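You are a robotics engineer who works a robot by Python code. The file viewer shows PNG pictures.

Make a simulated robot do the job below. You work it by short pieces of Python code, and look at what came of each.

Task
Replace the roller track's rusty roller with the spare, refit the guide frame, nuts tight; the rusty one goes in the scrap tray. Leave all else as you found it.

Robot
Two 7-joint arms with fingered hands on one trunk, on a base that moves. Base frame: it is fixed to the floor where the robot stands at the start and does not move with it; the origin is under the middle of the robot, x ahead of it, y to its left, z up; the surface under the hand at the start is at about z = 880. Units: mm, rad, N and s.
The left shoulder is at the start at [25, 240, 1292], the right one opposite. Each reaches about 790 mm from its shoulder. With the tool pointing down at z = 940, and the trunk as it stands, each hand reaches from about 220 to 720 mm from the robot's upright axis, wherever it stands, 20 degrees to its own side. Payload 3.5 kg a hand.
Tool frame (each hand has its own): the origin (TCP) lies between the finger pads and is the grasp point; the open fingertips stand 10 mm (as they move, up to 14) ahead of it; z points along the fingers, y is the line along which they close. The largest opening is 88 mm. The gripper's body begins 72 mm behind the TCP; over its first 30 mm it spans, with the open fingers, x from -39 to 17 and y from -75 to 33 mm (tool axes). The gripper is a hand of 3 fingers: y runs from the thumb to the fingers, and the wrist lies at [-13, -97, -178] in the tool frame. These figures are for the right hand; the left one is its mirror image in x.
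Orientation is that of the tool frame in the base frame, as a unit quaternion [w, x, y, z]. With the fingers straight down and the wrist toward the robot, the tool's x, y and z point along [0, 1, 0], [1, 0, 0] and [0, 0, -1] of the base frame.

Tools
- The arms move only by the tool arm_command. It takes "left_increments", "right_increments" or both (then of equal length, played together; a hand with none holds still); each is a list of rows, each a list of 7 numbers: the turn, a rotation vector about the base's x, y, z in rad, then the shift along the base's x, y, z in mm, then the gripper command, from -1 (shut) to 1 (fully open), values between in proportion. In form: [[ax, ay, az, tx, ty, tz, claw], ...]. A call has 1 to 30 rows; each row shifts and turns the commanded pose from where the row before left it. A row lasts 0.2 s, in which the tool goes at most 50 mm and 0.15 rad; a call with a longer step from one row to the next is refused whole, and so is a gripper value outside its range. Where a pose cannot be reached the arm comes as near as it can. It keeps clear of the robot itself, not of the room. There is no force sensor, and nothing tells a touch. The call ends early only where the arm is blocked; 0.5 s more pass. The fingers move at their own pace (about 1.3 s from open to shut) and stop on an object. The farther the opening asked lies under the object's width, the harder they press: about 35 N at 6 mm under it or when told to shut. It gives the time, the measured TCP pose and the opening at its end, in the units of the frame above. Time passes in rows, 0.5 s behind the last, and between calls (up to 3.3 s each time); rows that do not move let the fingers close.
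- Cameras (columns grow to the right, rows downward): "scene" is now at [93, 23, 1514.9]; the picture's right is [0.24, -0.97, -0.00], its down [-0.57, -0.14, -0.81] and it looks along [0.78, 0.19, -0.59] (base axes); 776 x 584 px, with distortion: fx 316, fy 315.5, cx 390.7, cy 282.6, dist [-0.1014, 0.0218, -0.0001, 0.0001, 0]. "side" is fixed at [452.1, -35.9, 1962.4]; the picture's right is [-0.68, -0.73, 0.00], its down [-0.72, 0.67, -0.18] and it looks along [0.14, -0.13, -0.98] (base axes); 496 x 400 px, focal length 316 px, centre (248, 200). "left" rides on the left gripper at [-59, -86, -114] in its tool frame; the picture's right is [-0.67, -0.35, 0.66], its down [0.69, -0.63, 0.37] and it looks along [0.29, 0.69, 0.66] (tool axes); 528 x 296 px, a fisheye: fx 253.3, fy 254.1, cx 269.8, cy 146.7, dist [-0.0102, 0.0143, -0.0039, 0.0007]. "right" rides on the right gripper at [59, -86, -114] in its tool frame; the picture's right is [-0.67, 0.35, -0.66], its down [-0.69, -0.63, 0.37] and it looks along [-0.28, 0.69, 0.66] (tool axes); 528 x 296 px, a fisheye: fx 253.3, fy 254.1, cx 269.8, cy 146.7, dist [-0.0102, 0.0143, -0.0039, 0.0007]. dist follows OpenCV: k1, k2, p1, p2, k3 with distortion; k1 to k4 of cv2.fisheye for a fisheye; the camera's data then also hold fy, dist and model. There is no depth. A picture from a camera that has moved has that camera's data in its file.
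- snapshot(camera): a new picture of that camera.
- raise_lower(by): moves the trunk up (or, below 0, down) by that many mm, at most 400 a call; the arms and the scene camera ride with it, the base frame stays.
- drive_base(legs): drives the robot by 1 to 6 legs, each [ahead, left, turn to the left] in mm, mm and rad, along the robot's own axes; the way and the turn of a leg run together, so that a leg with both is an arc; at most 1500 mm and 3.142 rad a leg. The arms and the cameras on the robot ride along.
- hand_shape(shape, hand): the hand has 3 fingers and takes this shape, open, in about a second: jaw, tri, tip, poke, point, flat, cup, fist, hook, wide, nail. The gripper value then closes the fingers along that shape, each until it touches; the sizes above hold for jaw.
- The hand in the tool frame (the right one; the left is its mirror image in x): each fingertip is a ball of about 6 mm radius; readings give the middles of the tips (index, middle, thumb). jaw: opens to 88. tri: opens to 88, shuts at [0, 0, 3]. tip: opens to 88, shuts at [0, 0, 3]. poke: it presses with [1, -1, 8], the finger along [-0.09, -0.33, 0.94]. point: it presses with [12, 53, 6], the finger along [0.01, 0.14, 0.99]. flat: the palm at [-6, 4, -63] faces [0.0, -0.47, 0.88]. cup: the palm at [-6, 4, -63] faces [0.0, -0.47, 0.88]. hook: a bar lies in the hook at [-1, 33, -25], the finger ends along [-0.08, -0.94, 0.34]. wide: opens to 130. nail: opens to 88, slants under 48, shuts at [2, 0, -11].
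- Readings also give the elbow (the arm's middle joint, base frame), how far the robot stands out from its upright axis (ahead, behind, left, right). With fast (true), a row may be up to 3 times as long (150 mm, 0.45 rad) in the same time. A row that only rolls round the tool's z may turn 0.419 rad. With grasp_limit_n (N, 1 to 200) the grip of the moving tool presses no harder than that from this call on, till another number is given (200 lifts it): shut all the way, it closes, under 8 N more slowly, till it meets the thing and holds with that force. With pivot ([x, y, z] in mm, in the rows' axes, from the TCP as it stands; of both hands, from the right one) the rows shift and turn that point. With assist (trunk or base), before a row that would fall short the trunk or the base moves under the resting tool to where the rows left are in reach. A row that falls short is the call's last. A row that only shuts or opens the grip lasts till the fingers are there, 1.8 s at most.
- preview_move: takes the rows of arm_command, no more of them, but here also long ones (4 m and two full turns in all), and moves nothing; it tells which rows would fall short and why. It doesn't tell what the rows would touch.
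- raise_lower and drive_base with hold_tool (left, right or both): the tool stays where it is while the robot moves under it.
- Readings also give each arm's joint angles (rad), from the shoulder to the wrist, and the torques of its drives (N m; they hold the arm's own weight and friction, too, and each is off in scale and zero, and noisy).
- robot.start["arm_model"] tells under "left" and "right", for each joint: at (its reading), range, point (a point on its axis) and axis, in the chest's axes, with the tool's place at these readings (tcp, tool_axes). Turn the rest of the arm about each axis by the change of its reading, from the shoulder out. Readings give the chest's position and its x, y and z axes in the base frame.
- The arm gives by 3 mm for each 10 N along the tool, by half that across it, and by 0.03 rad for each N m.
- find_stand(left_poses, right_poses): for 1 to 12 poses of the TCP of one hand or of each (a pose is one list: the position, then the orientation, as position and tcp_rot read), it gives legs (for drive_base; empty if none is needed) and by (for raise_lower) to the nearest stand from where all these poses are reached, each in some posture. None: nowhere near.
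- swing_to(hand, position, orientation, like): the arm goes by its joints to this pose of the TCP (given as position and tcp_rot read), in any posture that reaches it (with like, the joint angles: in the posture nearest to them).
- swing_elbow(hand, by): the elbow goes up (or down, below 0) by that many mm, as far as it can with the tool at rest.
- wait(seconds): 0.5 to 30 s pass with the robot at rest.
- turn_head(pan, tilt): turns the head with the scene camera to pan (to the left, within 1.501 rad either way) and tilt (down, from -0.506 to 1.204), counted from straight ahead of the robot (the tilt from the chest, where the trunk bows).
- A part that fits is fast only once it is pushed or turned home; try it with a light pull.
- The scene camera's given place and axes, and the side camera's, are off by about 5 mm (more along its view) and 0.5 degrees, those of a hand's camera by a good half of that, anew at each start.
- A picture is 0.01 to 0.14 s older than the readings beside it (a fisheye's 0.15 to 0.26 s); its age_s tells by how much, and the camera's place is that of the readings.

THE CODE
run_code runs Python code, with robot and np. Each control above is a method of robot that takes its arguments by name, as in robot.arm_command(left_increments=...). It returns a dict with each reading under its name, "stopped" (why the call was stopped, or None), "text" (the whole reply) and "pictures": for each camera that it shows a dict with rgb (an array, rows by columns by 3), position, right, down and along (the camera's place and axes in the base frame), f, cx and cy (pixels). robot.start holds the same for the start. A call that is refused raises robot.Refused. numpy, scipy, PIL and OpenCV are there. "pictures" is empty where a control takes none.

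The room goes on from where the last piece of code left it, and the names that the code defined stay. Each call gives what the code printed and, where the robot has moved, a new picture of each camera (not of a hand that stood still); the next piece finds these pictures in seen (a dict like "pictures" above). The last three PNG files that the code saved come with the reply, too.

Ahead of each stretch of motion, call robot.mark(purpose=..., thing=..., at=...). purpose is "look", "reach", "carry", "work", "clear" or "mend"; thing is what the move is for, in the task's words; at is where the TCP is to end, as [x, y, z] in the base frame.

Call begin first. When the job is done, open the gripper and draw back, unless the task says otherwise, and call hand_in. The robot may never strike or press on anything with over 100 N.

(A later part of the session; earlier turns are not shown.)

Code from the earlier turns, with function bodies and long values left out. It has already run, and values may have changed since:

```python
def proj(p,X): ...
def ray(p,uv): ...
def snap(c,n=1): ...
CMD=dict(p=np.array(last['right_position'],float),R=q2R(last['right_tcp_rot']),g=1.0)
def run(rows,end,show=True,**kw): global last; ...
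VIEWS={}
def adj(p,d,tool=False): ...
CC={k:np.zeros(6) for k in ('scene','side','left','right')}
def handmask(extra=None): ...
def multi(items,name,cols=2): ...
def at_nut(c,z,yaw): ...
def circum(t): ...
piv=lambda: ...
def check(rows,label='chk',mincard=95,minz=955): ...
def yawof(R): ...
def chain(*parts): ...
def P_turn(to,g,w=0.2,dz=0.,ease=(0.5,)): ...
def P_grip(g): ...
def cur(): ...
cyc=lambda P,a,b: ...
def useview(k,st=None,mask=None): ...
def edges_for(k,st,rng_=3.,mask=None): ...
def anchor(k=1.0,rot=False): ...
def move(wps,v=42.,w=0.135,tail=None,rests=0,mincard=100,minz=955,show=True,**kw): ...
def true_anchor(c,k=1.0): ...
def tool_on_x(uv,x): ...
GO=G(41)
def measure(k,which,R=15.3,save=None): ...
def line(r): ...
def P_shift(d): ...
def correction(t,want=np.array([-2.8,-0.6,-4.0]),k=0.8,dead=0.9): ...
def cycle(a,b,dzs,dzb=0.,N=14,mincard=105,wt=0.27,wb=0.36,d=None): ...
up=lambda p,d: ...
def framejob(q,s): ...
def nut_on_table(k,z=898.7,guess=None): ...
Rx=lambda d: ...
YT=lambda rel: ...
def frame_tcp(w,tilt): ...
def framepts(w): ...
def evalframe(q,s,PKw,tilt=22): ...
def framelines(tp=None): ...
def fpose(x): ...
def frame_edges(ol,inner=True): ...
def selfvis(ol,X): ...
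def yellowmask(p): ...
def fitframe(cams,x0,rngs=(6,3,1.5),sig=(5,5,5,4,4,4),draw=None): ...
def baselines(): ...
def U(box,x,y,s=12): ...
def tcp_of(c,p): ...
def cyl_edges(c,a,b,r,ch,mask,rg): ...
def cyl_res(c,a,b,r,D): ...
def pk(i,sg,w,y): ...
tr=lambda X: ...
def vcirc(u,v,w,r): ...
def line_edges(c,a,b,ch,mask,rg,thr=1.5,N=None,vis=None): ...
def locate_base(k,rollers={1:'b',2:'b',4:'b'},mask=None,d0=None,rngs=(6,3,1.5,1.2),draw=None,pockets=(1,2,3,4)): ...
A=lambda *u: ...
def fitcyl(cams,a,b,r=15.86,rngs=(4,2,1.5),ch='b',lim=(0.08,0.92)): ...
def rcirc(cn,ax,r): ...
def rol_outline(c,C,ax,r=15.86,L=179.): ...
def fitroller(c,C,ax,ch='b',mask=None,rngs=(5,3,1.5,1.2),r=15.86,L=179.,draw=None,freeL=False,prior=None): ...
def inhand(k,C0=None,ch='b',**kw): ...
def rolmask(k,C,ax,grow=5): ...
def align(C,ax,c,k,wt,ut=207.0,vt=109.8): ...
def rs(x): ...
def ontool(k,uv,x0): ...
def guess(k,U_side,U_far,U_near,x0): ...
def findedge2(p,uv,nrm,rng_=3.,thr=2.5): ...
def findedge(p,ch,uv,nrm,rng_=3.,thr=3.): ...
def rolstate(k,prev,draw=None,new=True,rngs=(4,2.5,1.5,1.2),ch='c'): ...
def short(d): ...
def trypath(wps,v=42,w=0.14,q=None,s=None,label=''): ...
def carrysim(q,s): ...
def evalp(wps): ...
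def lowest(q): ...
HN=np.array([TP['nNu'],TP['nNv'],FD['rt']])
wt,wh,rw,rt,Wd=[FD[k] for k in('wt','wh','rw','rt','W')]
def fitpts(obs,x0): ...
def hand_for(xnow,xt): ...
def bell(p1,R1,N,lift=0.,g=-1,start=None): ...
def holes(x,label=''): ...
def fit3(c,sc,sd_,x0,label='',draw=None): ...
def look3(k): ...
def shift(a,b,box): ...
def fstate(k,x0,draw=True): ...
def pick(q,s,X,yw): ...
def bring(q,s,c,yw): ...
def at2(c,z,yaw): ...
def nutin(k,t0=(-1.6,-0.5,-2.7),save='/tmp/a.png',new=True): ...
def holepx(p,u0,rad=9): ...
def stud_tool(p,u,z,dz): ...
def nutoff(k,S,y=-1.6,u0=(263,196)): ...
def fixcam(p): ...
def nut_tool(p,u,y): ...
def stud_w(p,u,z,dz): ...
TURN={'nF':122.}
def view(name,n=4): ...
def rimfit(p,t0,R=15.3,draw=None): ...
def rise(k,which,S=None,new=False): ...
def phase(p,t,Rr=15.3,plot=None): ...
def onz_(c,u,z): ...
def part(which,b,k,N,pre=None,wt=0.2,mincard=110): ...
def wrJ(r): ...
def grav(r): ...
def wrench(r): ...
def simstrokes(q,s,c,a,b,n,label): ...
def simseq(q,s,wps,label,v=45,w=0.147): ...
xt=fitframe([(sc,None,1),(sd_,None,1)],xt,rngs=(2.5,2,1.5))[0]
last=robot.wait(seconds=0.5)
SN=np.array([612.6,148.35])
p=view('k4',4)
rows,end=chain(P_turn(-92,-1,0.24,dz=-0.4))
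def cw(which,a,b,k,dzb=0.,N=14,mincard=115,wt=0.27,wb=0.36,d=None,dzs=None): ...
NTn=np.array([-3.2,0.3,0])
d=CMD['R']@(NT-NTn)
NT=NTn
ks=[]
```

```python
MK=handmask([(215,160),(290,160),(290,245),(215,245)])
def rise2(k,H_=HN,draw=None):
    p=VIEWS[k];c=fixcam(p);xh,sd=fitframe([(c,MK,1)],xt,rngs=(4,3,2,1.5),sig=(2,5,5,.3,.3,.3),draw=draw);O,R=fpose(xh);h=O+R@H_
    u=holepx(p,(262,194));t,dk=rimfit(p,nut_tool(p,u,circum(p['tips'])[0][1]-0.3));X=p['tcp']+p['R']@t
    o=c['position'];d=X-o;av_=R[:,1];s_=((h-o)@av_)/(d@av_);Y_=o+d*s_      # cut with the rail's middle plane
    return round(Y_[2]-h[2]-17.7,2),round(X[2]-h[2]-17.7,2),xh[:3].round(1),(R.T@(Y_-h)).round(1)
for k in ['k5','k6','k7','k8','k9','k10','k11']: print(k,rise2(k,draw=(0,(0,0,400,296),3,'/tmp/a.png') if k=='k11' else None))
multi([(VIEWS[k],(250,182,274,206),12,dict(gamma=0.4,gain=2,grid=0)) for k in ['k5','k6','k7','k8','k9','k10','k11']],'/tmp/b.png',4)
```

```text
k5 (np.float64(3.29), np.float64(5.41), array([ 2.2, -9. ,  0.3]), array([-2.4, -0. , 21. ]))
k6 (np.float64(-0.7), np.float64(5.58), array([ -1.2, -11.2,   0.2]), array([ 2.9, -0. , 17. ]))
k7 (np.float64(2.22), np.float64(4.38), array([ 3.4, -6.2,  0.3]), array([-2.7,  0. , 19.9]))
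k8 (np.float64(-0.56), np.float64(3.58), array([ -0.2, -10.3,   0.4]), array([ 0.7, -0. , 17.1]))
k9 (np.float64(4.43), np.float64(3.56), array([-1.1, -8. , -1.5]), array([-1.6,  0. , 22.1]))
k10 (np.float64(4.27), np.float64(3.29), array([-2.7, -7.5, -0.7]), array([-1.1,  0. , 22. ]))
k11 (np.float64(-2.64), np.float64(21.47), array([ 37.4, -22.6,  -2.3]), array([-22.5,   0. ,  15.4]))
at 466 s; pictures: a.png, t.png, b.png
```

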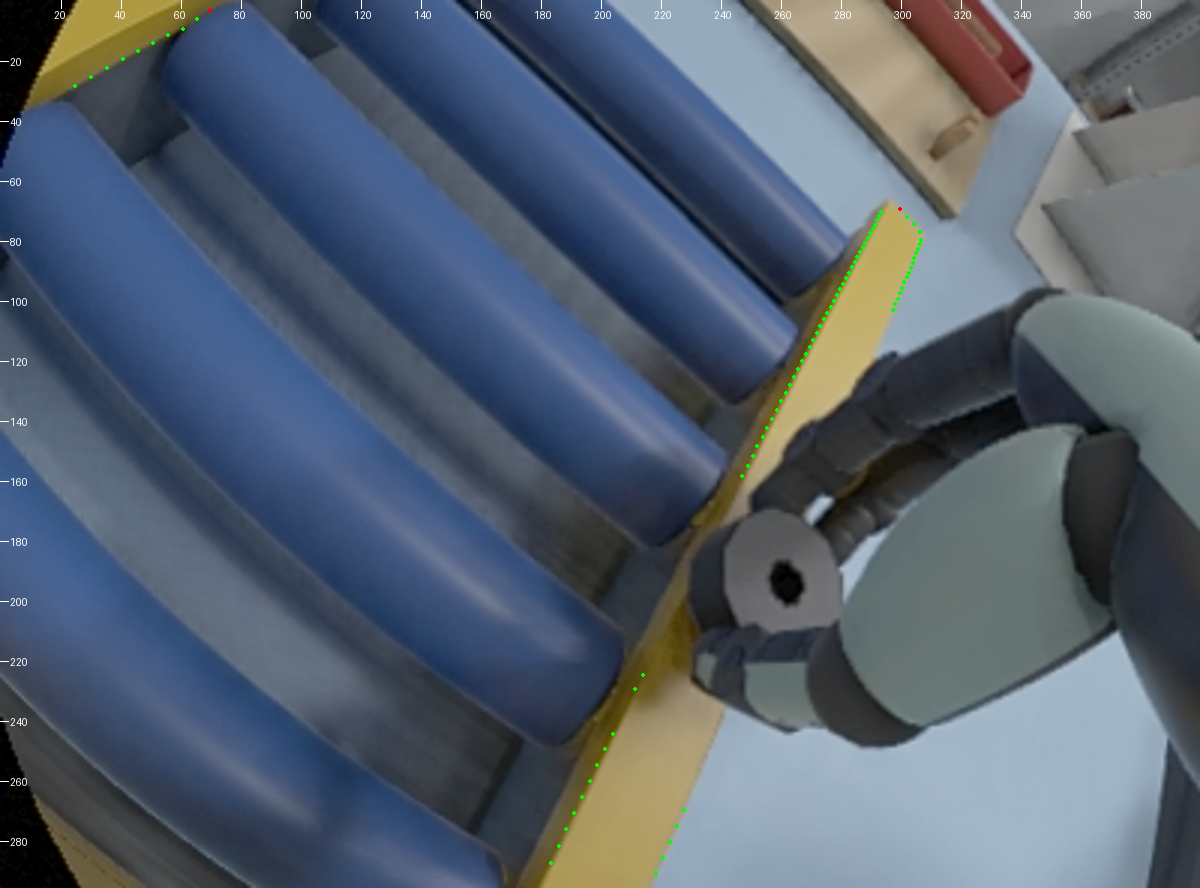

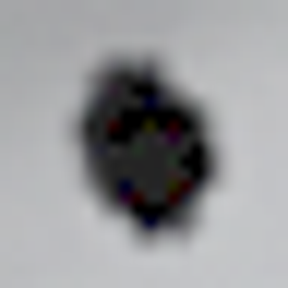

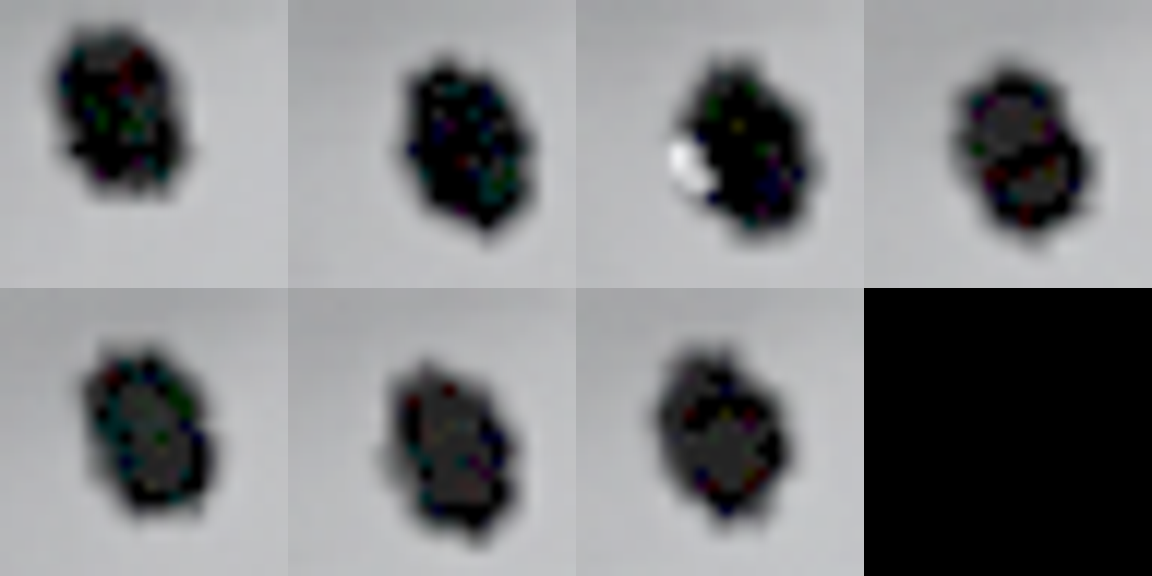

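```python
Ot,Rt0=fpose(xt*np.array([1,1,0,0,0,1]))
def rise3(k):
    p=VIEWS[k];c=fixcam(p);o=c['position'];off=0.
    for rg in(4,2,1.2):
        qs=[]
        for u0,u1 in((62,95),(235,290)):
            Xl=np.linspace((u0,off,rt),(u1,off,rt),16);X=Ot+Xl@Rt0.T;uv=proj(c,X);t=proj(c,X+Rt0[:,0])-uv;t/=np.linalg.norm(t,axis=1)[:,None];nr=np.stack([-t[:,1],t[:,0]],1)
            ok=(uv[:,1]<290)&(MK[np.clip(uv[:,1].astype(int),0,295),uv[:,0].astype(int)]==0)
            q,ok2=findedge(c,'y',uv[ok],nr[ok],rg,thr=6);P=np.array([Rt0.T@(onz_(c,u,Ot[2]+rt)-Ot) for u in q[ok2]]);qs.append(np.median(P,0))
        off=np.interp(HN[0],[qs[0][0],qs[1][0]],[qs[0][1],qs[1][1]])
    u=holepx(p,(262,194));d=Rt0.T@ray(c,u);ol=Rt0.T@(o-Ot);Y_=ol+d*(off+10-ol[1])/d[1]
    t,dk=rimfit(p,nut_tool(p,u,circum(p['tips'])[0][1]-0.3));d2=Rt0.T@(p['tcp']+p['R']@t-o);Y2=ol+d2*(off+10-ol[1])/d2[1]
    return round(Y_[2]-rt-17.7,2),round(Y2[2]-rt-17.7,2),round(off,2),Y_[0].round(1)
for k in ['k5','k6','k7','k8','k9','k10','k11']: print(k,rise3(k))
```

```text
numpy/_core/fromnumeric.py:3860: RuntimeWarning: Mean of empty slice.
  return _methods._mean(a, axis=axis, dtype=dtype,
numpy/_core/_methods.py:144: RuntimeWarning: invalid value encountered in scalar divide
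  ret = ret.dtype.type(ret / rcount)
Traceback (most recent call last):
  File "code173", line 14, in <module>
    for k in ['k5','k6','k7','k8','k9','k10','k11']: print(k,rise3(k))
                                                             ~~~~~^^^
  File "code173", line 10, in rise3
    off=np.interp(HN[0],[qs[0][0],qs[1][0]],[qs[0][1],qs[1][1]])
                                  ~~~~~^^^
IndexError: invalid index to scalar variable.
at 466 s; pictures: none, as the robot has not moved
```

```python
def rise3(k):
    p=VIEWS[k];c=fixcam(p);o=c['position'];off=0.
    for rg in(4,2,1.2):
        Xl=np.linspace((50,off,rt),(296,off,rt),120);X=Ot+Xl@Rt0.T;uv=proj(c,X);t=proj(c,X+Rt0[:,0])-uv;t/=np.linalg.norm(t,axis=1)[:,None];nr=np.stack([-t[:,1],t[:,0]],1);qs=[]
        for ok in((uv[:,1]>248)&(uv[:,1]<290),(uv[:,1]>80)&(uv[:,1]<108)):
            q,ok2=findedge(c,'y',uv[ok],nr[ok],rg,thr=4);P=np.array([Rt0.T@(onz_(c,u,Ot[2]+rt)-Ot) for u in q[ok2]])
            if len(P): qs.append(np.median(P,0))
        off=np.interp(HN[0],[q_[0] for q_ in qs],[q_[1] for q_ in qs])
    u=holepx(p,(262,194));d=Rt0.T@ray(c,u);ol=Rt0.T@(o-Ot);Y_=ol+d*(off+10-ol[1])/d[1]
    t,dk=rimfit(p,nut_tool(p,u,circum(p['tips'])[0][1]-0.3));d2=Rt0.T@(p['tcp']+p['R']@t-o);Y2=ol+d2*(off+10-ol[1])/d2[1]
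    return round(Y_[2]-rt-17.7,2),round(Y2[2]-rt-17.7,2),round(off,2),Y_[0].round(1),len(qs)
for k in ['k5','k6','k7','k8','k9','k10','k11']: print(k,rise3(k))
```

```text
k5 (np.float64(10.04), np.float64(11.1), np.float64(1.41), np.float64(115.7), 1)
k6 (np.float64(5.56), np.float64(6.38), np.float64(1.56), np.float64(118.2), 1)
Traceback (most recent call last):
  File "code174", line 12, in <module>
    for k in ['k5','k6','k7','k8','k9','k10','k11']: print(k,rise3(k))
                                                             ~~~~~^^^
  File "code174", line 8, in rise3
    off=np.interp(HN[0],[q_[0] for q_ in qs],[q_[1] for q_ in qs])
ValueError: array of sample points is empty
at 466 s; pictures: none, as the robot has not moved
```

```python
sc=adj(snap('scene',4),CC['scene']);sd_=adj(snap('side',4),CC['side'])
xt2=fitframe([(sc,None,1),(sd_,None,1)],xt,rngs=(2.5,2.5,2,1.5))[0];holes(xt,'before');holes(xt2,'now')
Ls=[[Ot+Rt0@np.array([u,v,w]) for u in np.linspace(12,300,40)] for v,w in((0,rt),(20,rt),(20,0),(200,0))]
multi([(fixcam(VIEWS[k]),(150,50,330,296),4,dict(gamma=0.6,lines=Ls,grid=20)) for k in ['k5','k11']],'/tmp/a.png')
```

```text
before [ -1.89 -10.01   0.02  -0.08  -0.17   0.04] near hole-stud [-1.8 -9.9  0.5] far [-1.9 -9.9  0.4]
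now [ -1.66 -10.81   1.51   0.24   0.34   0.21] near hole-stud [ -1.4 -10.3   0.4] far [ -2.1 -10.1   0.9]
at 466 s; pictures: t.png, a.png
```

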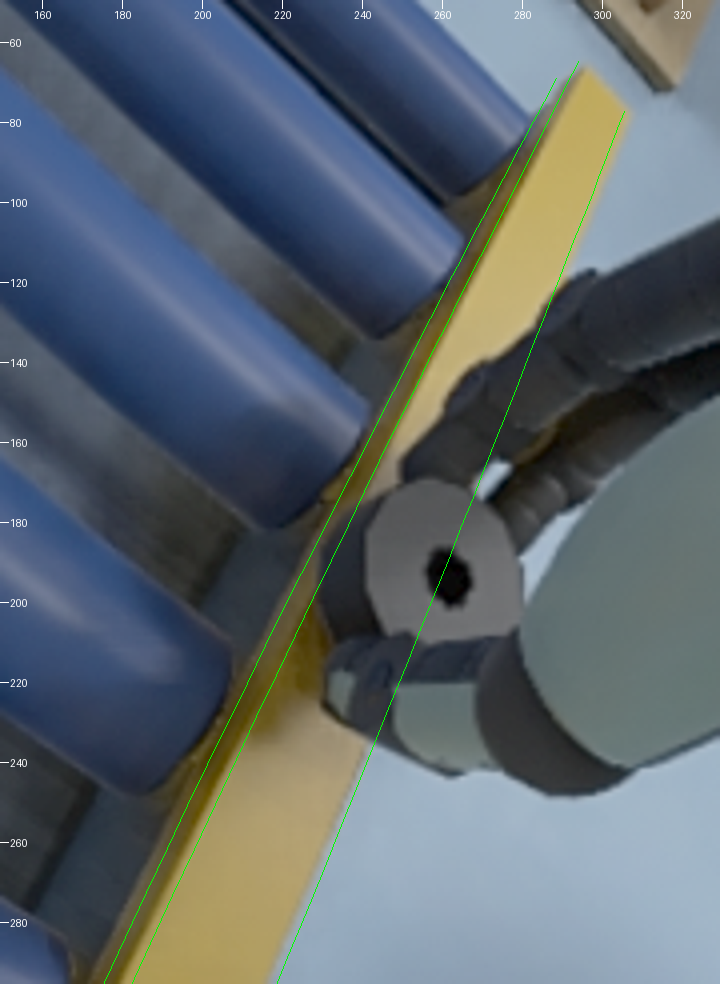

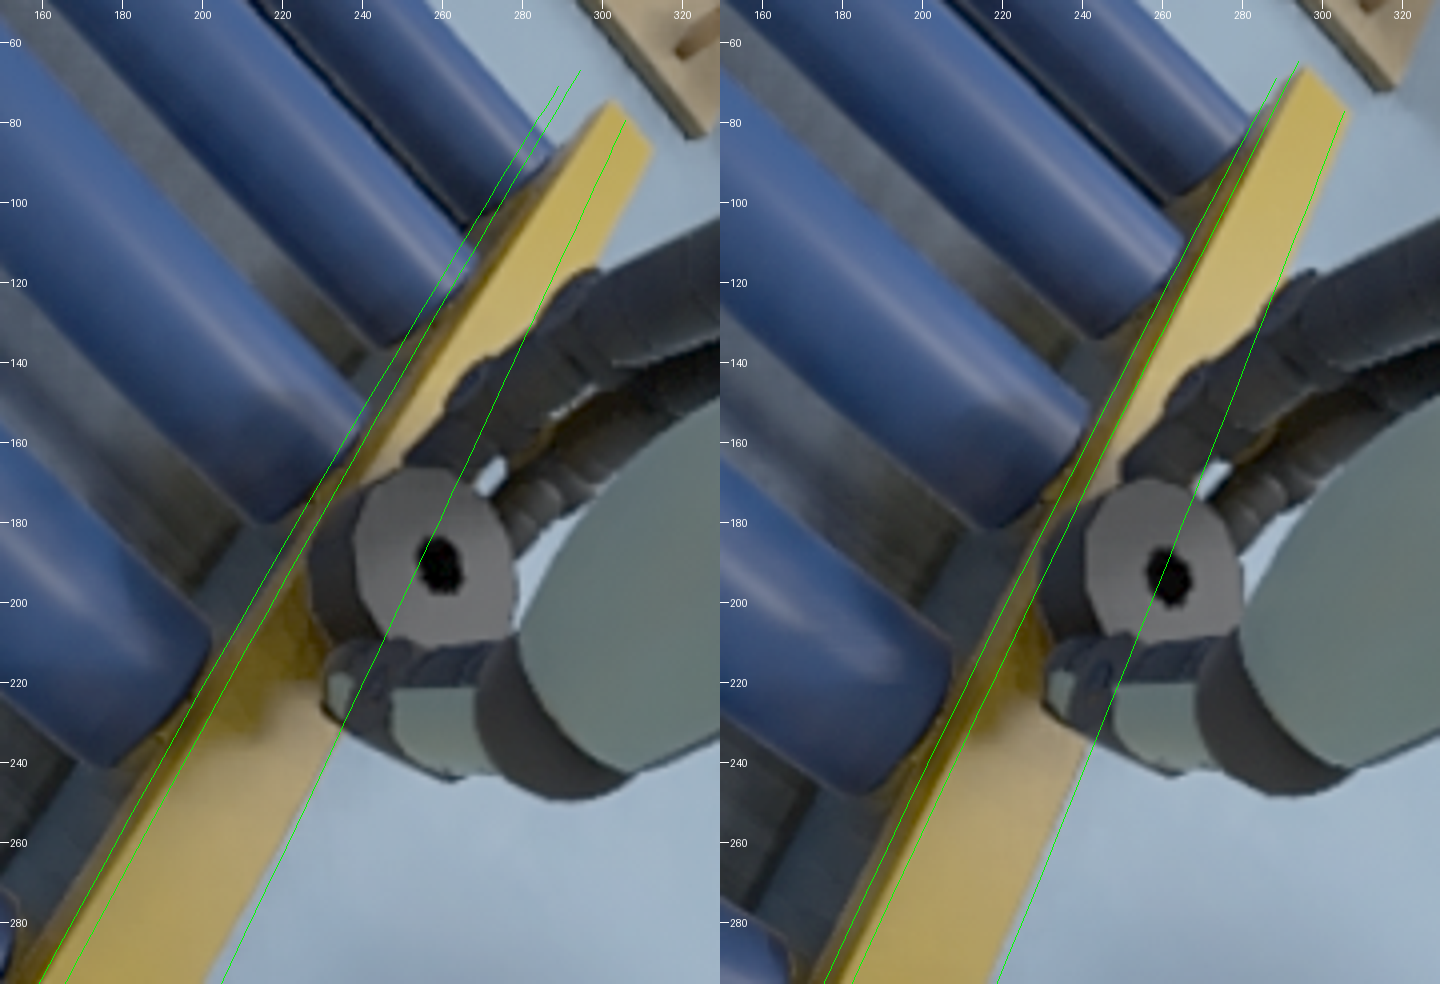

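```python
def rise3(k):
    p=VIEWS[k];c=fixcam(p);o=c['position'];off=0.;sl=0.
    for rg in(10,3,1.2):
        uu=np.linspace(50,296,120);Xl=np.stack([uu,off+sl*(uu-HN[0]),rt+0*uu],1);X=Ot+Xl@Rt0.T;uv=proj(c,X);t=proj(c,X+Rt0[:,0])-uv;t/=np.linalg.norm(t,axis=1)[:,None];nr=np.stack([-t[:,1],t[:,0]],1);qs=[]
        for ok in((uv[:,1]>248)&(uv[:,1]<290),(uv[:,1]>86)&(uv[:,1]<106)):
            sh=nr[ok]*np.sign(nr[ok][:,:1])*(4 if rg==10 else 0)
            q,ok2=findedge(c,'y',uv[ok]+sh,nr[ok],rg,thr=4);P=np.array([Rt0.T@(onz_(c,u,Ot[2]+rt)-Ot) for u in q[ok2]]);qs.append(np.median(P,0))
        sl=(qs[1][1]-qs[0][1])/(qs[1][0]-qs[0][0]);off=qs[0][1]+sl*(HN[0]-qs[0][0])
    n_=np.array([-sl,1,0]);n_/=np.linalg.norm(n_);P0=np.array([HN[0],off,0])+10*n_;ol=Rt0.T@(o-Ot);u=holepx(p,(262,194))
    t,dk=rimfit(p,nut_tool(p,u,circum(p['tips'])[0][1]-0.3));out=[]
    for d in(Rt0.T@ray(c,u),Rt0.T@(p['tcp']+p['R']@t-o)): out.append(float((ol+d*((P0-ol)@n_)/(d@n_))[2]-rt-17.7))
    return np.round(out,2),round(float(off),2),round(float(np.degrees(sl)),2)
for k in ['k5','k6','k7','k8','k9','k10','k11']: print(k,rise3(k))
```

```text
k5 (array([4.46, 5.68]), -1.75, -3.66)
k6 (array([4.49, 5.34]), 0.88, -0.97)
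k7 (array([4.63, 5.38]), 0.76, -4.13)
k8 (array([3.39, 4.21]), 0.99, -1.75)
k9 (array([2.95, 3.7 ]), -0.08, -1.09)
k10 (array([2.84, 3.6 ]), 0.08, -0.94)
k11 (array([2.2 , 3.23]), 0.44, -0.93)
at 466 s; pictures: none, as the robot has not moved
```

```python
ks=[]
for i,k in enumerate(['k12','k13','k14','k15']):
    o=cw('nN',21,-94,k,mincard=108,dzb=-0.9 if i==0 else 0.);ks.append(k);print('    by rail',rise3(k))
    if last['stopped'] or abs(o[2][0]+2.5)>3.5 or abs(o[2][1])>4 or wrench(last)[3]>0.2: break
multi([(VIEWS[k],(215,160,295,230),6,dict(gamma=0.45)) for k in ks],'/tmp/a.png',2)
```

```text
chk card 123 elbow zmin 992 elbow0 [ 331.  141. 1050.] elbow1 [ 336.  132. 1044.] limit margin j6 0.21
k12 turned 916.0 t 472 err [-0.3 -0.4  4.6] yaw -94.5 gap 25.0 elbow [ 329.  142. 1048.] tau567 [-0.98, -0.38, 0.13] [[4.9, 18.6, 2.7], [-9.4, 17.9, 2.3], [0.3, -19.1, 1.9]] [-2.56, 2.473]
    rise 1.80 dark 1.30 nut in tool [-2.9  0.  -1.1] wrench [ 2.17  3.93 -0.16  0.04]
    by rail (array([1.97, 2.65]), 0.55, -0.47)
  chk card 123 elbow zmin 992 elbow0 [ 331.  142. 1049.] elbow1 [ 336.  134. 1044.] limit margin j6 0.21
k13 turned 1031.0 t 478 err [-2.1  0.   4.9] yaw -94.2 gap 24.2 elbow [ 329.  142. 1047.] tau567 [-0.68, -0.01, 0.13] [[4.9, 18.6, 2.7], [-9.4, 17.9, 2.3], [-0.6, -19.6, 1.6]] [-2.564, 2.471]
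    rise 2.02 dark 1.27 nut in tool [-2.1 -0.5 -1.4] wrench [ 3.68  2.4  -0.11  0.01]
    by rail (array([1.77, 2.62]), -0.62, -3.49)
  chk card 123 elbow zmin 992 elbow0 [ 331.  142. 1049.] elbow1 [ 336.  133. 1043.] limit margin j6 0.20
k14 turned 1146.0 t 484 err [-0.9  1.   5. ] yaw -94.5 gap 23.9 elbow [ 328.  140. 1049.] tau567 [-0.81, -0.6, -0.01] [[5.4, 18.1, 2.9], [-9.0, 18.8, 3.1], [0.6, -18.8, 3.2]] [-2.546, 2.463]
    rise 0.30 dark 0.98 nut in tool [-3.4 -0.  -0. ] wrench [-0.72  2.85 -0.11 -0.01]
    by rail (array([2.37, 2.11]), 0.33, -0.03)
  chk card 124 elbow zmin 992 elbow0 [ 331.  143. 1050.] elbow1 [ 337.  134. 1043.] limit margin j6 0.21
k15 turned 1261.0 t 490 err [-0.9  0.7  5.1] yaw -94.8 gap 21.8 elbow [ 331.  142. 1048.] tau567 [-1.18, -0.99, 0.04] [[5.4, 16.9, 3.4], [-9.5, 17.2, 3.3], [-1.0, -18.5, 3.2]] [-2.573, 2.487]
    rise 1.11 dark 0.92 nut in tool [-2.9 -0.8 -1.1] wrench [-1.97  4.76 -0.17  0.07]
    by rail (array([1.91, 1.64]), 0.04, -0.29)
at 490 s; pictures: scene, side, t.png, a.png
```

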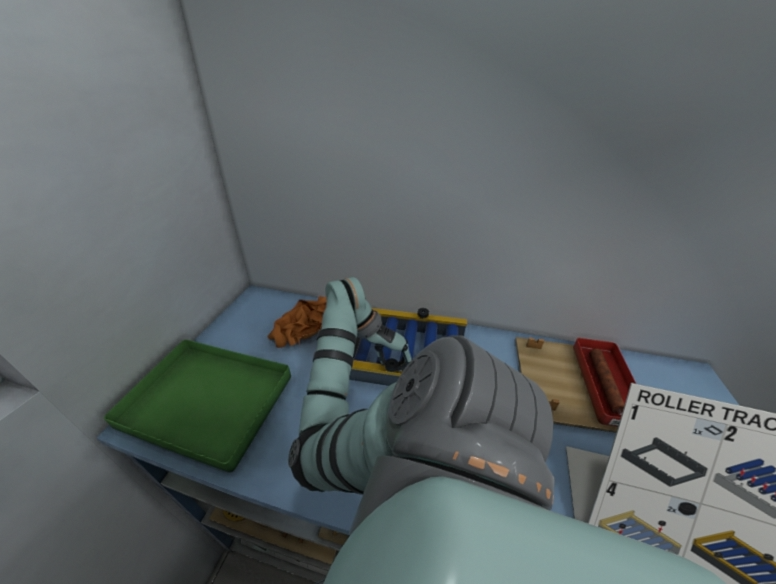

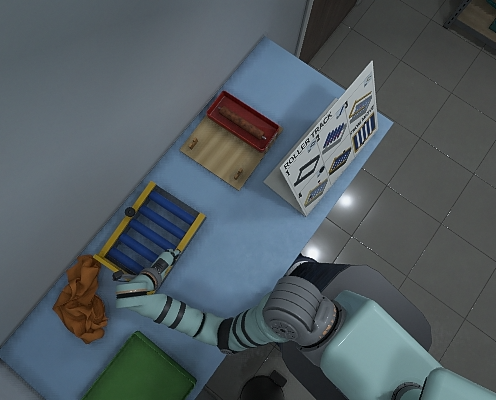

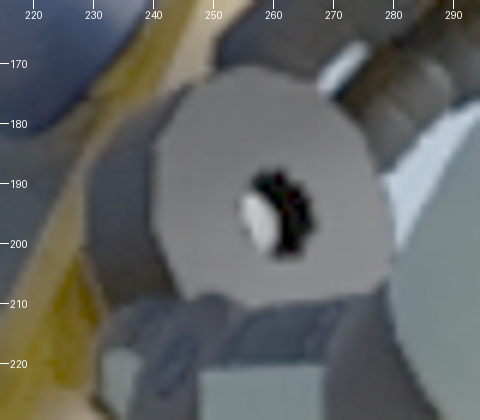

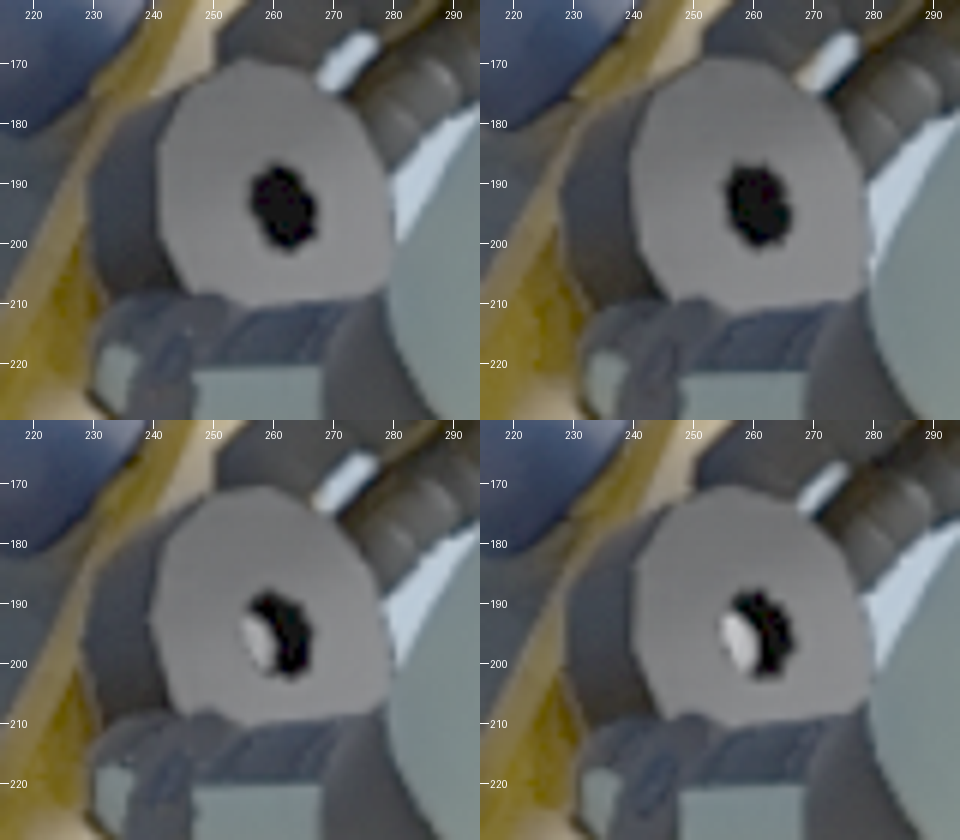

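```python
o=cw('nN',21,-94,'k16',mincard=108,dzb=-2.0);print('    by rail',rise3('k16'))
ks=['k16']
if wrench(last)[3]<0.17:
    for k,b,pre in(('k17a',-18,21),('k17b',-56,None),('k17c',-94,None)):
        o=part('nN',b,k,20,pre=pre,mincard=108);w_=wrench(last);print('     wrench',w_);ks.append(k)
        if w_[3]>0.17 or last['right_fingertips'][2][0]<-3: break
multi([(VIEWS[k],(215,160,295,230),6,dict(gamma=0.45)) for k in ks],'/tmp/a.png',2)
```

```text
chk card 120 elbow zmin 992 elbow0 [ 332.  141. 1048.] elbow1 [ 337.  133. 1043.] limit margin j6 0.20
k16 turned 1376.0 t 497 err [-1.6  0.2  5.4] yaw -94.9 gap 23.2 elbow [ 334.  138. 1044.] tau567 [-0.93, -0.45, 0.12] [[6.2, 17.2, 3.4], [-8.8, 17.6, 2.5], [-1.4, -20.8, 1.9]] [-2.588, 2.515]
    rise 0.32 dark 0.89 nut in tool [-3.  -0.8 -2.4] wrench [ 1.41  3.52 -0.14  0.06]
    by rail (array([1.97, 1.36]), -0.58, -1.54)
  chk card 123 elbow zmin 992 elbow0 [ 334.  139. 1047.] elbow1 [381. -70. 996.] limit margin j4 0.27
k17a turned 1415 t 502 err [ 0.5 -0.5  5.1] yaw -18.9 gap 23.5 elbow [393. -84. 999.] tau567 [-0.43, -0.15, -0.07] [[4.9, 18.0, 3.3], [-8.8, 17.6, 2.5], [0.4, -18.8, 2.0]] 
     lag -0.92 rise -0.4 dark 0.86 [-2.3 -0.5 -2.1] phase world (np.float64(26.0), np.float64(0.51)) in hand 14.9
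     wrench [-0.83  0.89 -0.03 -0.06]
  chk card 228 elbow zmin 992 elbow0 [388. -68. 996.] elbow1 [348.  30. 998.] limit margin j6 0.28
k17b turned 1453 t 504 err [-1.3 -0.4  5.5] yaw -56.7 gap 22.9 elbow [348.  30. 999.] tau567 [-0.65, -0.59, -0.03] [[6.0, 17.1, 3.2], [-9.5, 17.5, 3.3], [1.6, -19.4, 2.3]] 
     lag -0.65 rise -0.7 dark 0.87 [-2.9 -0.4 -1.5] phase world (np.float64(17.5), np.float64(0.56)) in hand 14.2
     wrench [-2.49  1.16 -0.03  0.05]
  chk card 343 elbow zmin 1001 elbow0 [ 343.   44. 1002.] elbow1 [ 337.  129. 1040.] limit margin j6 0.16
k17c turned 1491 t 505 err [0.2 0.  6.1] yaw -94.8 gap 23.0 elbow [ 327.  141. 1054.] tau567 [-0.55, -0.43, 0.02] [[5.4, 15.9, 3.3], [-9.5, 17.5, 3.3], [1.6, -19.4, 2.3]] 
     lag -0.78 rise -0.1 dark 0.79 [-3.5 -1.  -1.5] phase world (np.float64(13.0), np.float64(0.64)) in hand 17.8
     wrench [-1.03  1.17 -0.04  0.06]
at 505 s; pictures: scene, side, t.png, a.png
```

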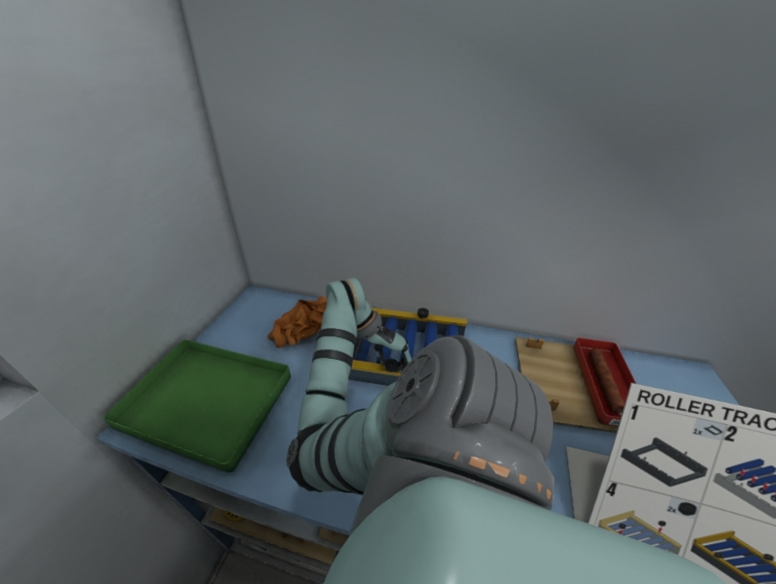

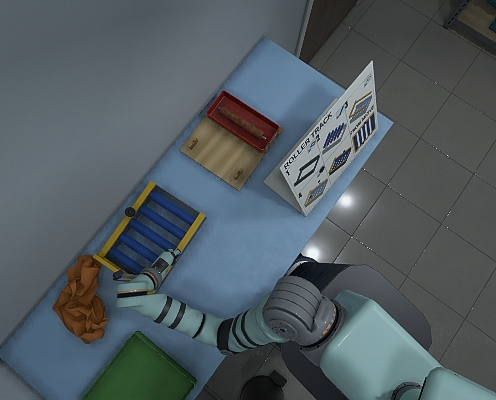

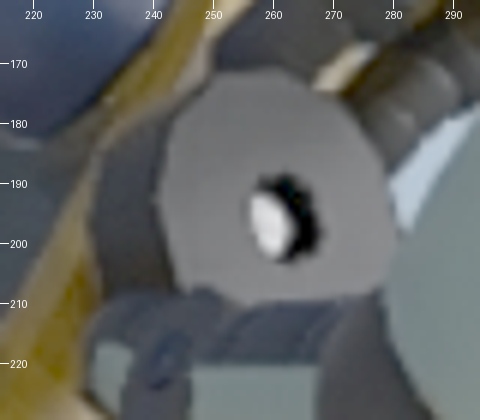

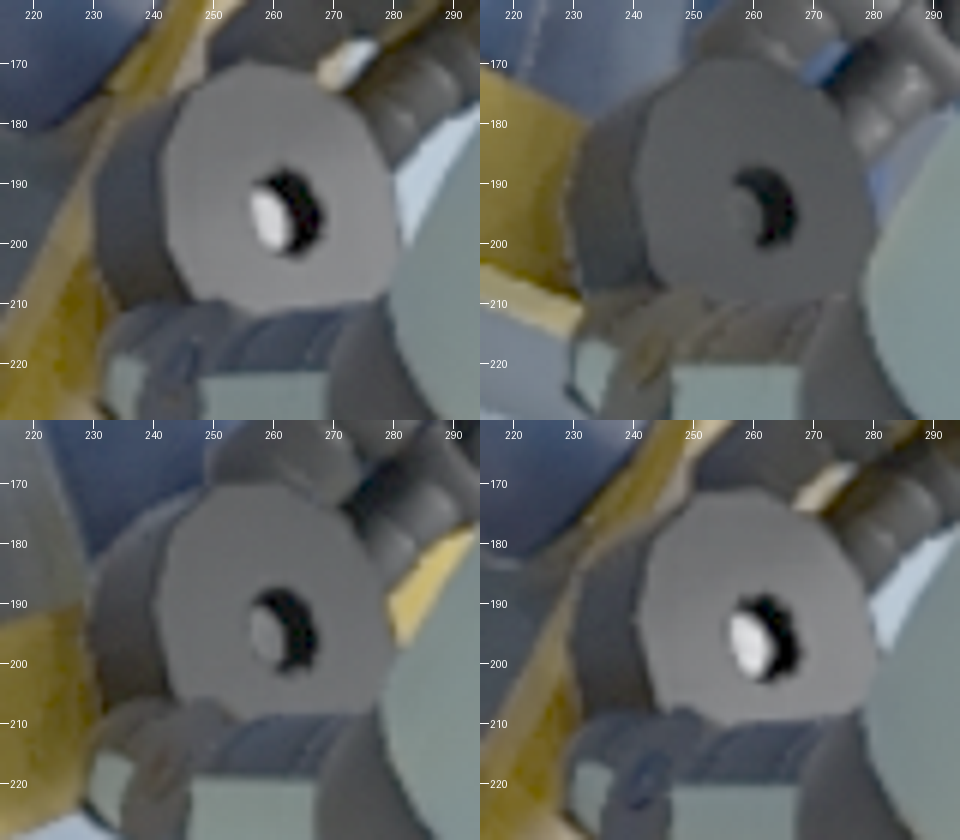

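```python
NTn=np.array([-2.3,0.3,0]);d=CMD['R']@(NT-NTn)+[0,0,-1.5];NT=NTn
rows,end=chain(P_grip(GO),P_shift(d),P_turn(21,GO,0.36),P_grip(-1),P_turn(-4,-1,0.16));check(rows,mincard=108);r=run(rows,end,show=False,pivot=piv(),grasp_limit_n=28);TURN['nN']+=25
def rep(k,b):
    o=rise(k,'nN',new=True);ph=phase(VIEWS[k],o[2]);yw=yawof(VIEWS[k]['R']);w_=wrench(last)
    print(k,'turned %.0f'%TURN['nN'],line(last),last['right_fingertips'],'\n     lag %.2f'%(yw-b),o[2],'phase world',ph,'in hand %.1f'%((ph[0]-yw)%30),'wrench',w_);return w_
w_=rep('k18a',-4);ks=['k18a']
for k,b in(('k18b',-26),('k18c',-48),('k18d',-70)):
    if w_[3]>0.17 or last['right_fingertips'][2][0]<-3: break
    o=part('nN',b,k,28,mincard=108,wt=0.16);w_=wrench(last);print('     wrench',w_);ks.append(k)
multi([(VIEWS[k],(215,160,295,230),6,dict(gamma=0.45)) for k in ks],'/tmp/a.png',2)
```

```text
chk card 117 elbow zmin 992 elbow0 [ 329.  142. 1049.] elbow1 [ 406. -116. 1009.] limit margin j4 0.27
k18a turned 1516 t 510 err [-0.9 -1.6  5.6] yaw -4.6 gap 20.9 elbow [ 395. -109. 1004.] tau567 [-0.64, -0.34, 0.02] [[5.6, 17.5, 2.8], [-9.0, 18.0, 3.5], [-1.3, -17.8, 1.8]] 
     lag -0.64 [-1.8  0.4 -2.4] phase world (np.float64(25.0), np.float64(0.48)) in hand 29.6 wrench [-2.37  0.44 -0.01  0.12]
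  chk card 199 elbow zmin 991 elbow0 [ 391. -100. 1001.] elbow1 [364. -47. 991.] limit margin j4 0.29
k18b turned 1538 t 512 err [-1.2  0.2  6.3] yaw -26.2 gap 20.4 elbow [385. -60. 992.] tau567 [-0.78, -0.88, 0.01] [[4.3, 18.2, 2.3], [-9.0, 18.0, 3.5], [-1.3, -17.8, 1.8]] 
     lag -0.23 rise 0.6 dark 0.84 [-2.  -0.3 -3.6] phase world (np.float64(0.5), np.float64(0.57)) in hand 26.7
     wrench [-4.83 -0.32  0.04  0.21]
at 511 s; pictures: scene, right, side, t.png, a.png
```

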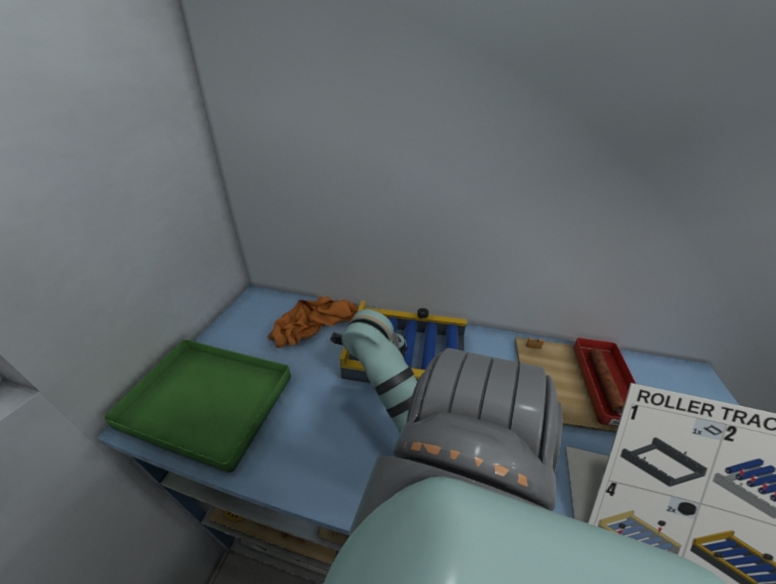

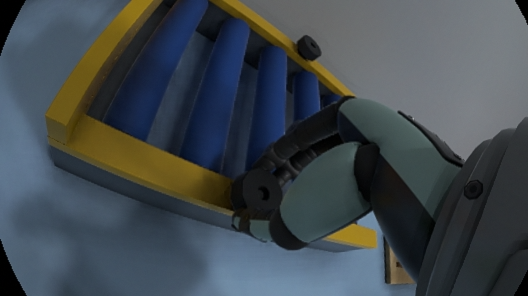

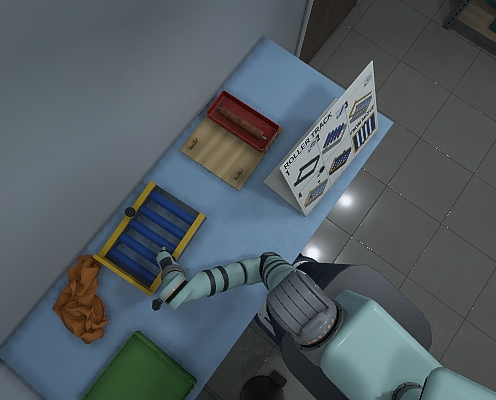

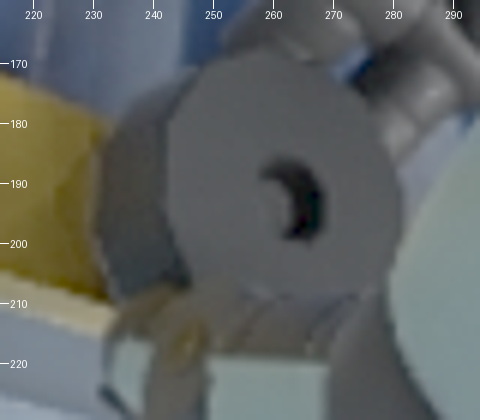

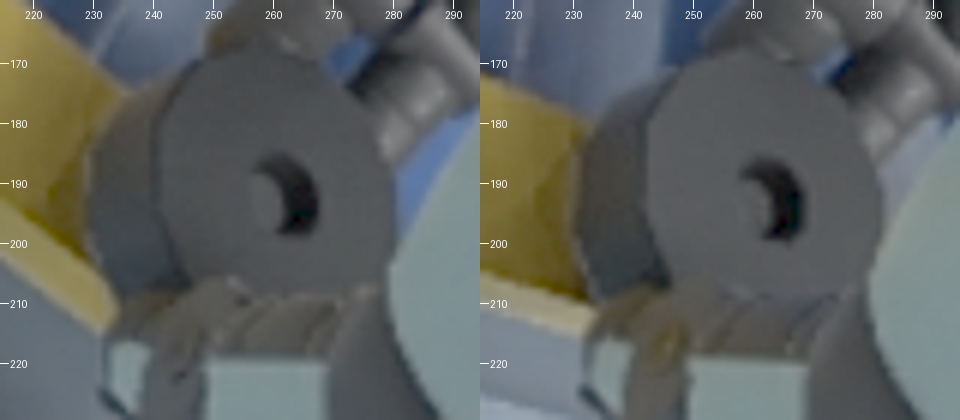

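```python
ks=[];b=-26.
for i in range(6):
    th=last['right_fingertips'][2][0];step=14 if th>-3 else (9 if th>-5.5 else 5);b-=step;k='k19%d'%i
    o=part('nN',b,k,35,mincard=108,wt=0.1);w_=wrench(last);print('     wrench',w_);ks.append(k)
    if w_[3]>0.44 or last['right_fingertips'][2][0]<-7 or abs(w_[0])>11: break
multi([(VIEWS[k],(215,160,295,230),5,dict(gamma=0.45)) for k in ks],'/tmp/a.png',3)
```

```text
chk card 243 elbow zmin 993 elbow0 [380. -55. 996.] elbow1 [364. -20. 994.] limit margin j4 0.36
k190 turned 1552 t 513 err [-1.5  0.5  6.3] yaw -40.3 gap 18.4 elbow [365. -19. 993.] tau567 [-0.95, -0.77, 0.08] [[8.4, 15.1, 2.7], [-11.7, 18.7, 2.8], [-2.7, -18.1, 2.6]] 
     lag -0.29 rise 0.7 dark 0.79 [-2.2 -0.1 -3.7] phase world (np.float64(27.0), np.float64(0.65)) in hand 7.3
     wrench [-3.38  1.89 -0.06  0.21]
  chk card 289 elbow zmin 992 elbow0 [361. -12. 993.] elbow1 [349.  21. 997.] limit margin j6 0.29
k191 turned 1566 t 514 err [-2.1  1.   5.4] yaw -54.0 gap 18.0 elbow [ 342.   23. 1000.] tau567 [-1.15, -1.01, 0.21] [[8.4, 15.1, 2.7], [-10.1, 17.0, 2.0], [-2.1, -17.2, 2.3]] 
     lag 0.01 rise -0.8 dark 0.83 [-2.2  0.2 -3.1] phase world (np.float64(13.0), np.float64(0.55)) in hand 7.0
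     wrench [-4.52  2.17 -0.06  0.41]
  chk card 331 elbow zmin 997 elbow0 [346.  28. 998.] elbow1 [ 339.   60. 1007.] limit margin j6 0.24
k192 turned 1580 t 515 err [-1.1  1.   5.4] yaw -67.7 gap 18.0 elbow [ 342.   58. 1005.] tau567 [-1.26, -1.11, 0.35] [[6.7, 16.0, 2.5], [-11.0, 16.8, 2.5], [-2.8, -18.1, 2.1]] 
     lag 0.32 rise -0.7 dark 0.77 [-2.4 -0.3 -3.3] phase world (np.float64(29.5), np.float64(0.64)) in hand 7.2
     wrench [-5.06  2.59 -0.07  0.6 ]
at 515 s; pictures: scene, right, side, t.png, a.png
```

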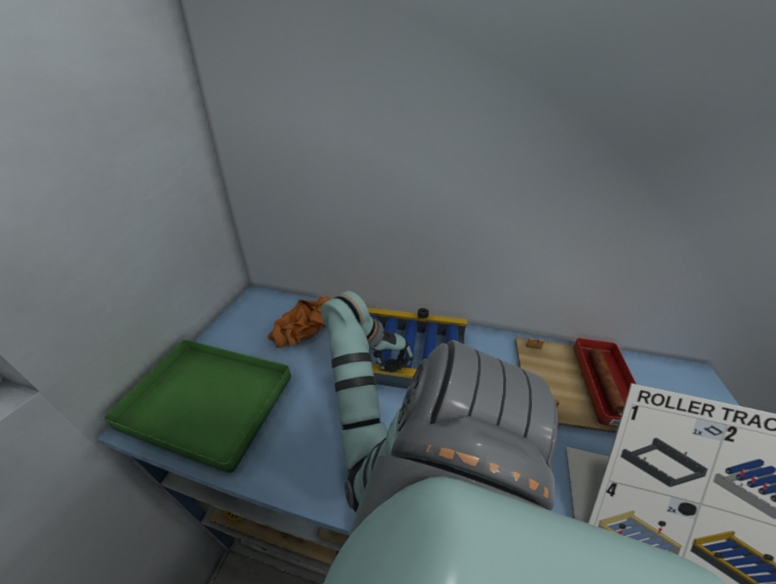

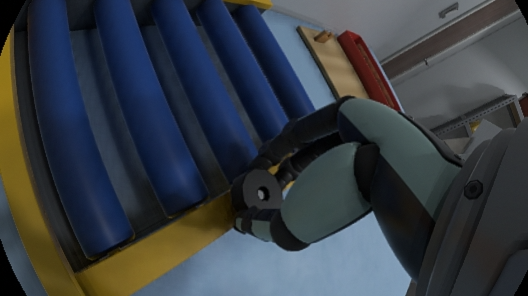

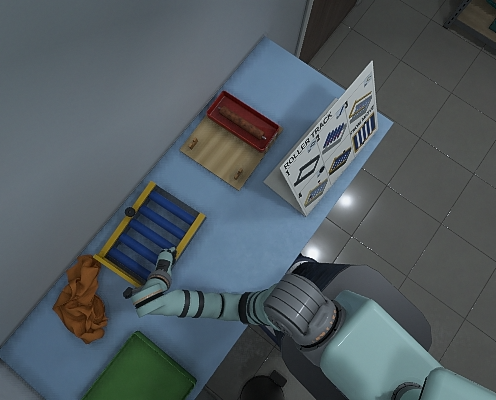

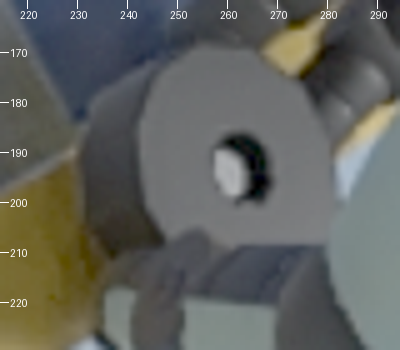

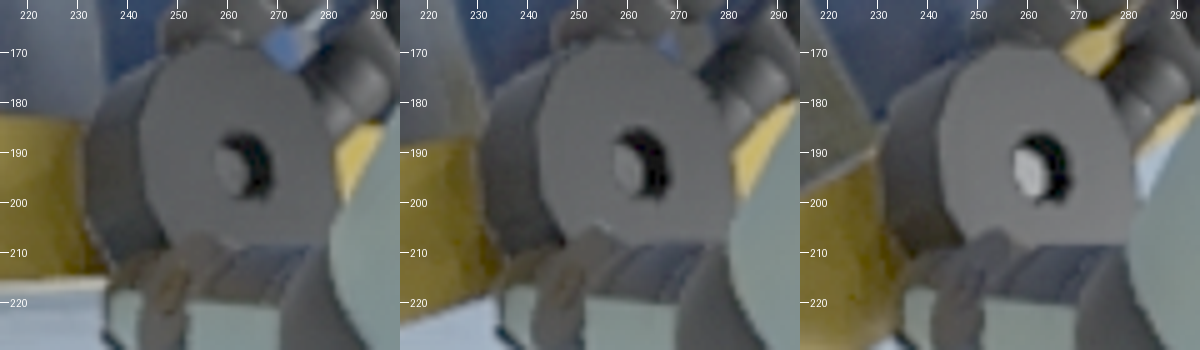

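```python
import inspect
from PIL import Image
for c in ['right','scene','side']:
    p=robot.snapshot(camera=c)
    p=p['pictures'][c] if 'pictures' in p else p
    im=Image.fromarray(p['rgb']);im=im.resize((im.width*2,im.height*2),Image.LANCZOS);im.save(f'/tmp/now_{c}.png')
print(wrench(last))
```

```text
[-5.06  2.59 -0.07  0.6 ]
at 515 s; pictures: now_right.png, now_scene.png, now_side.png
```

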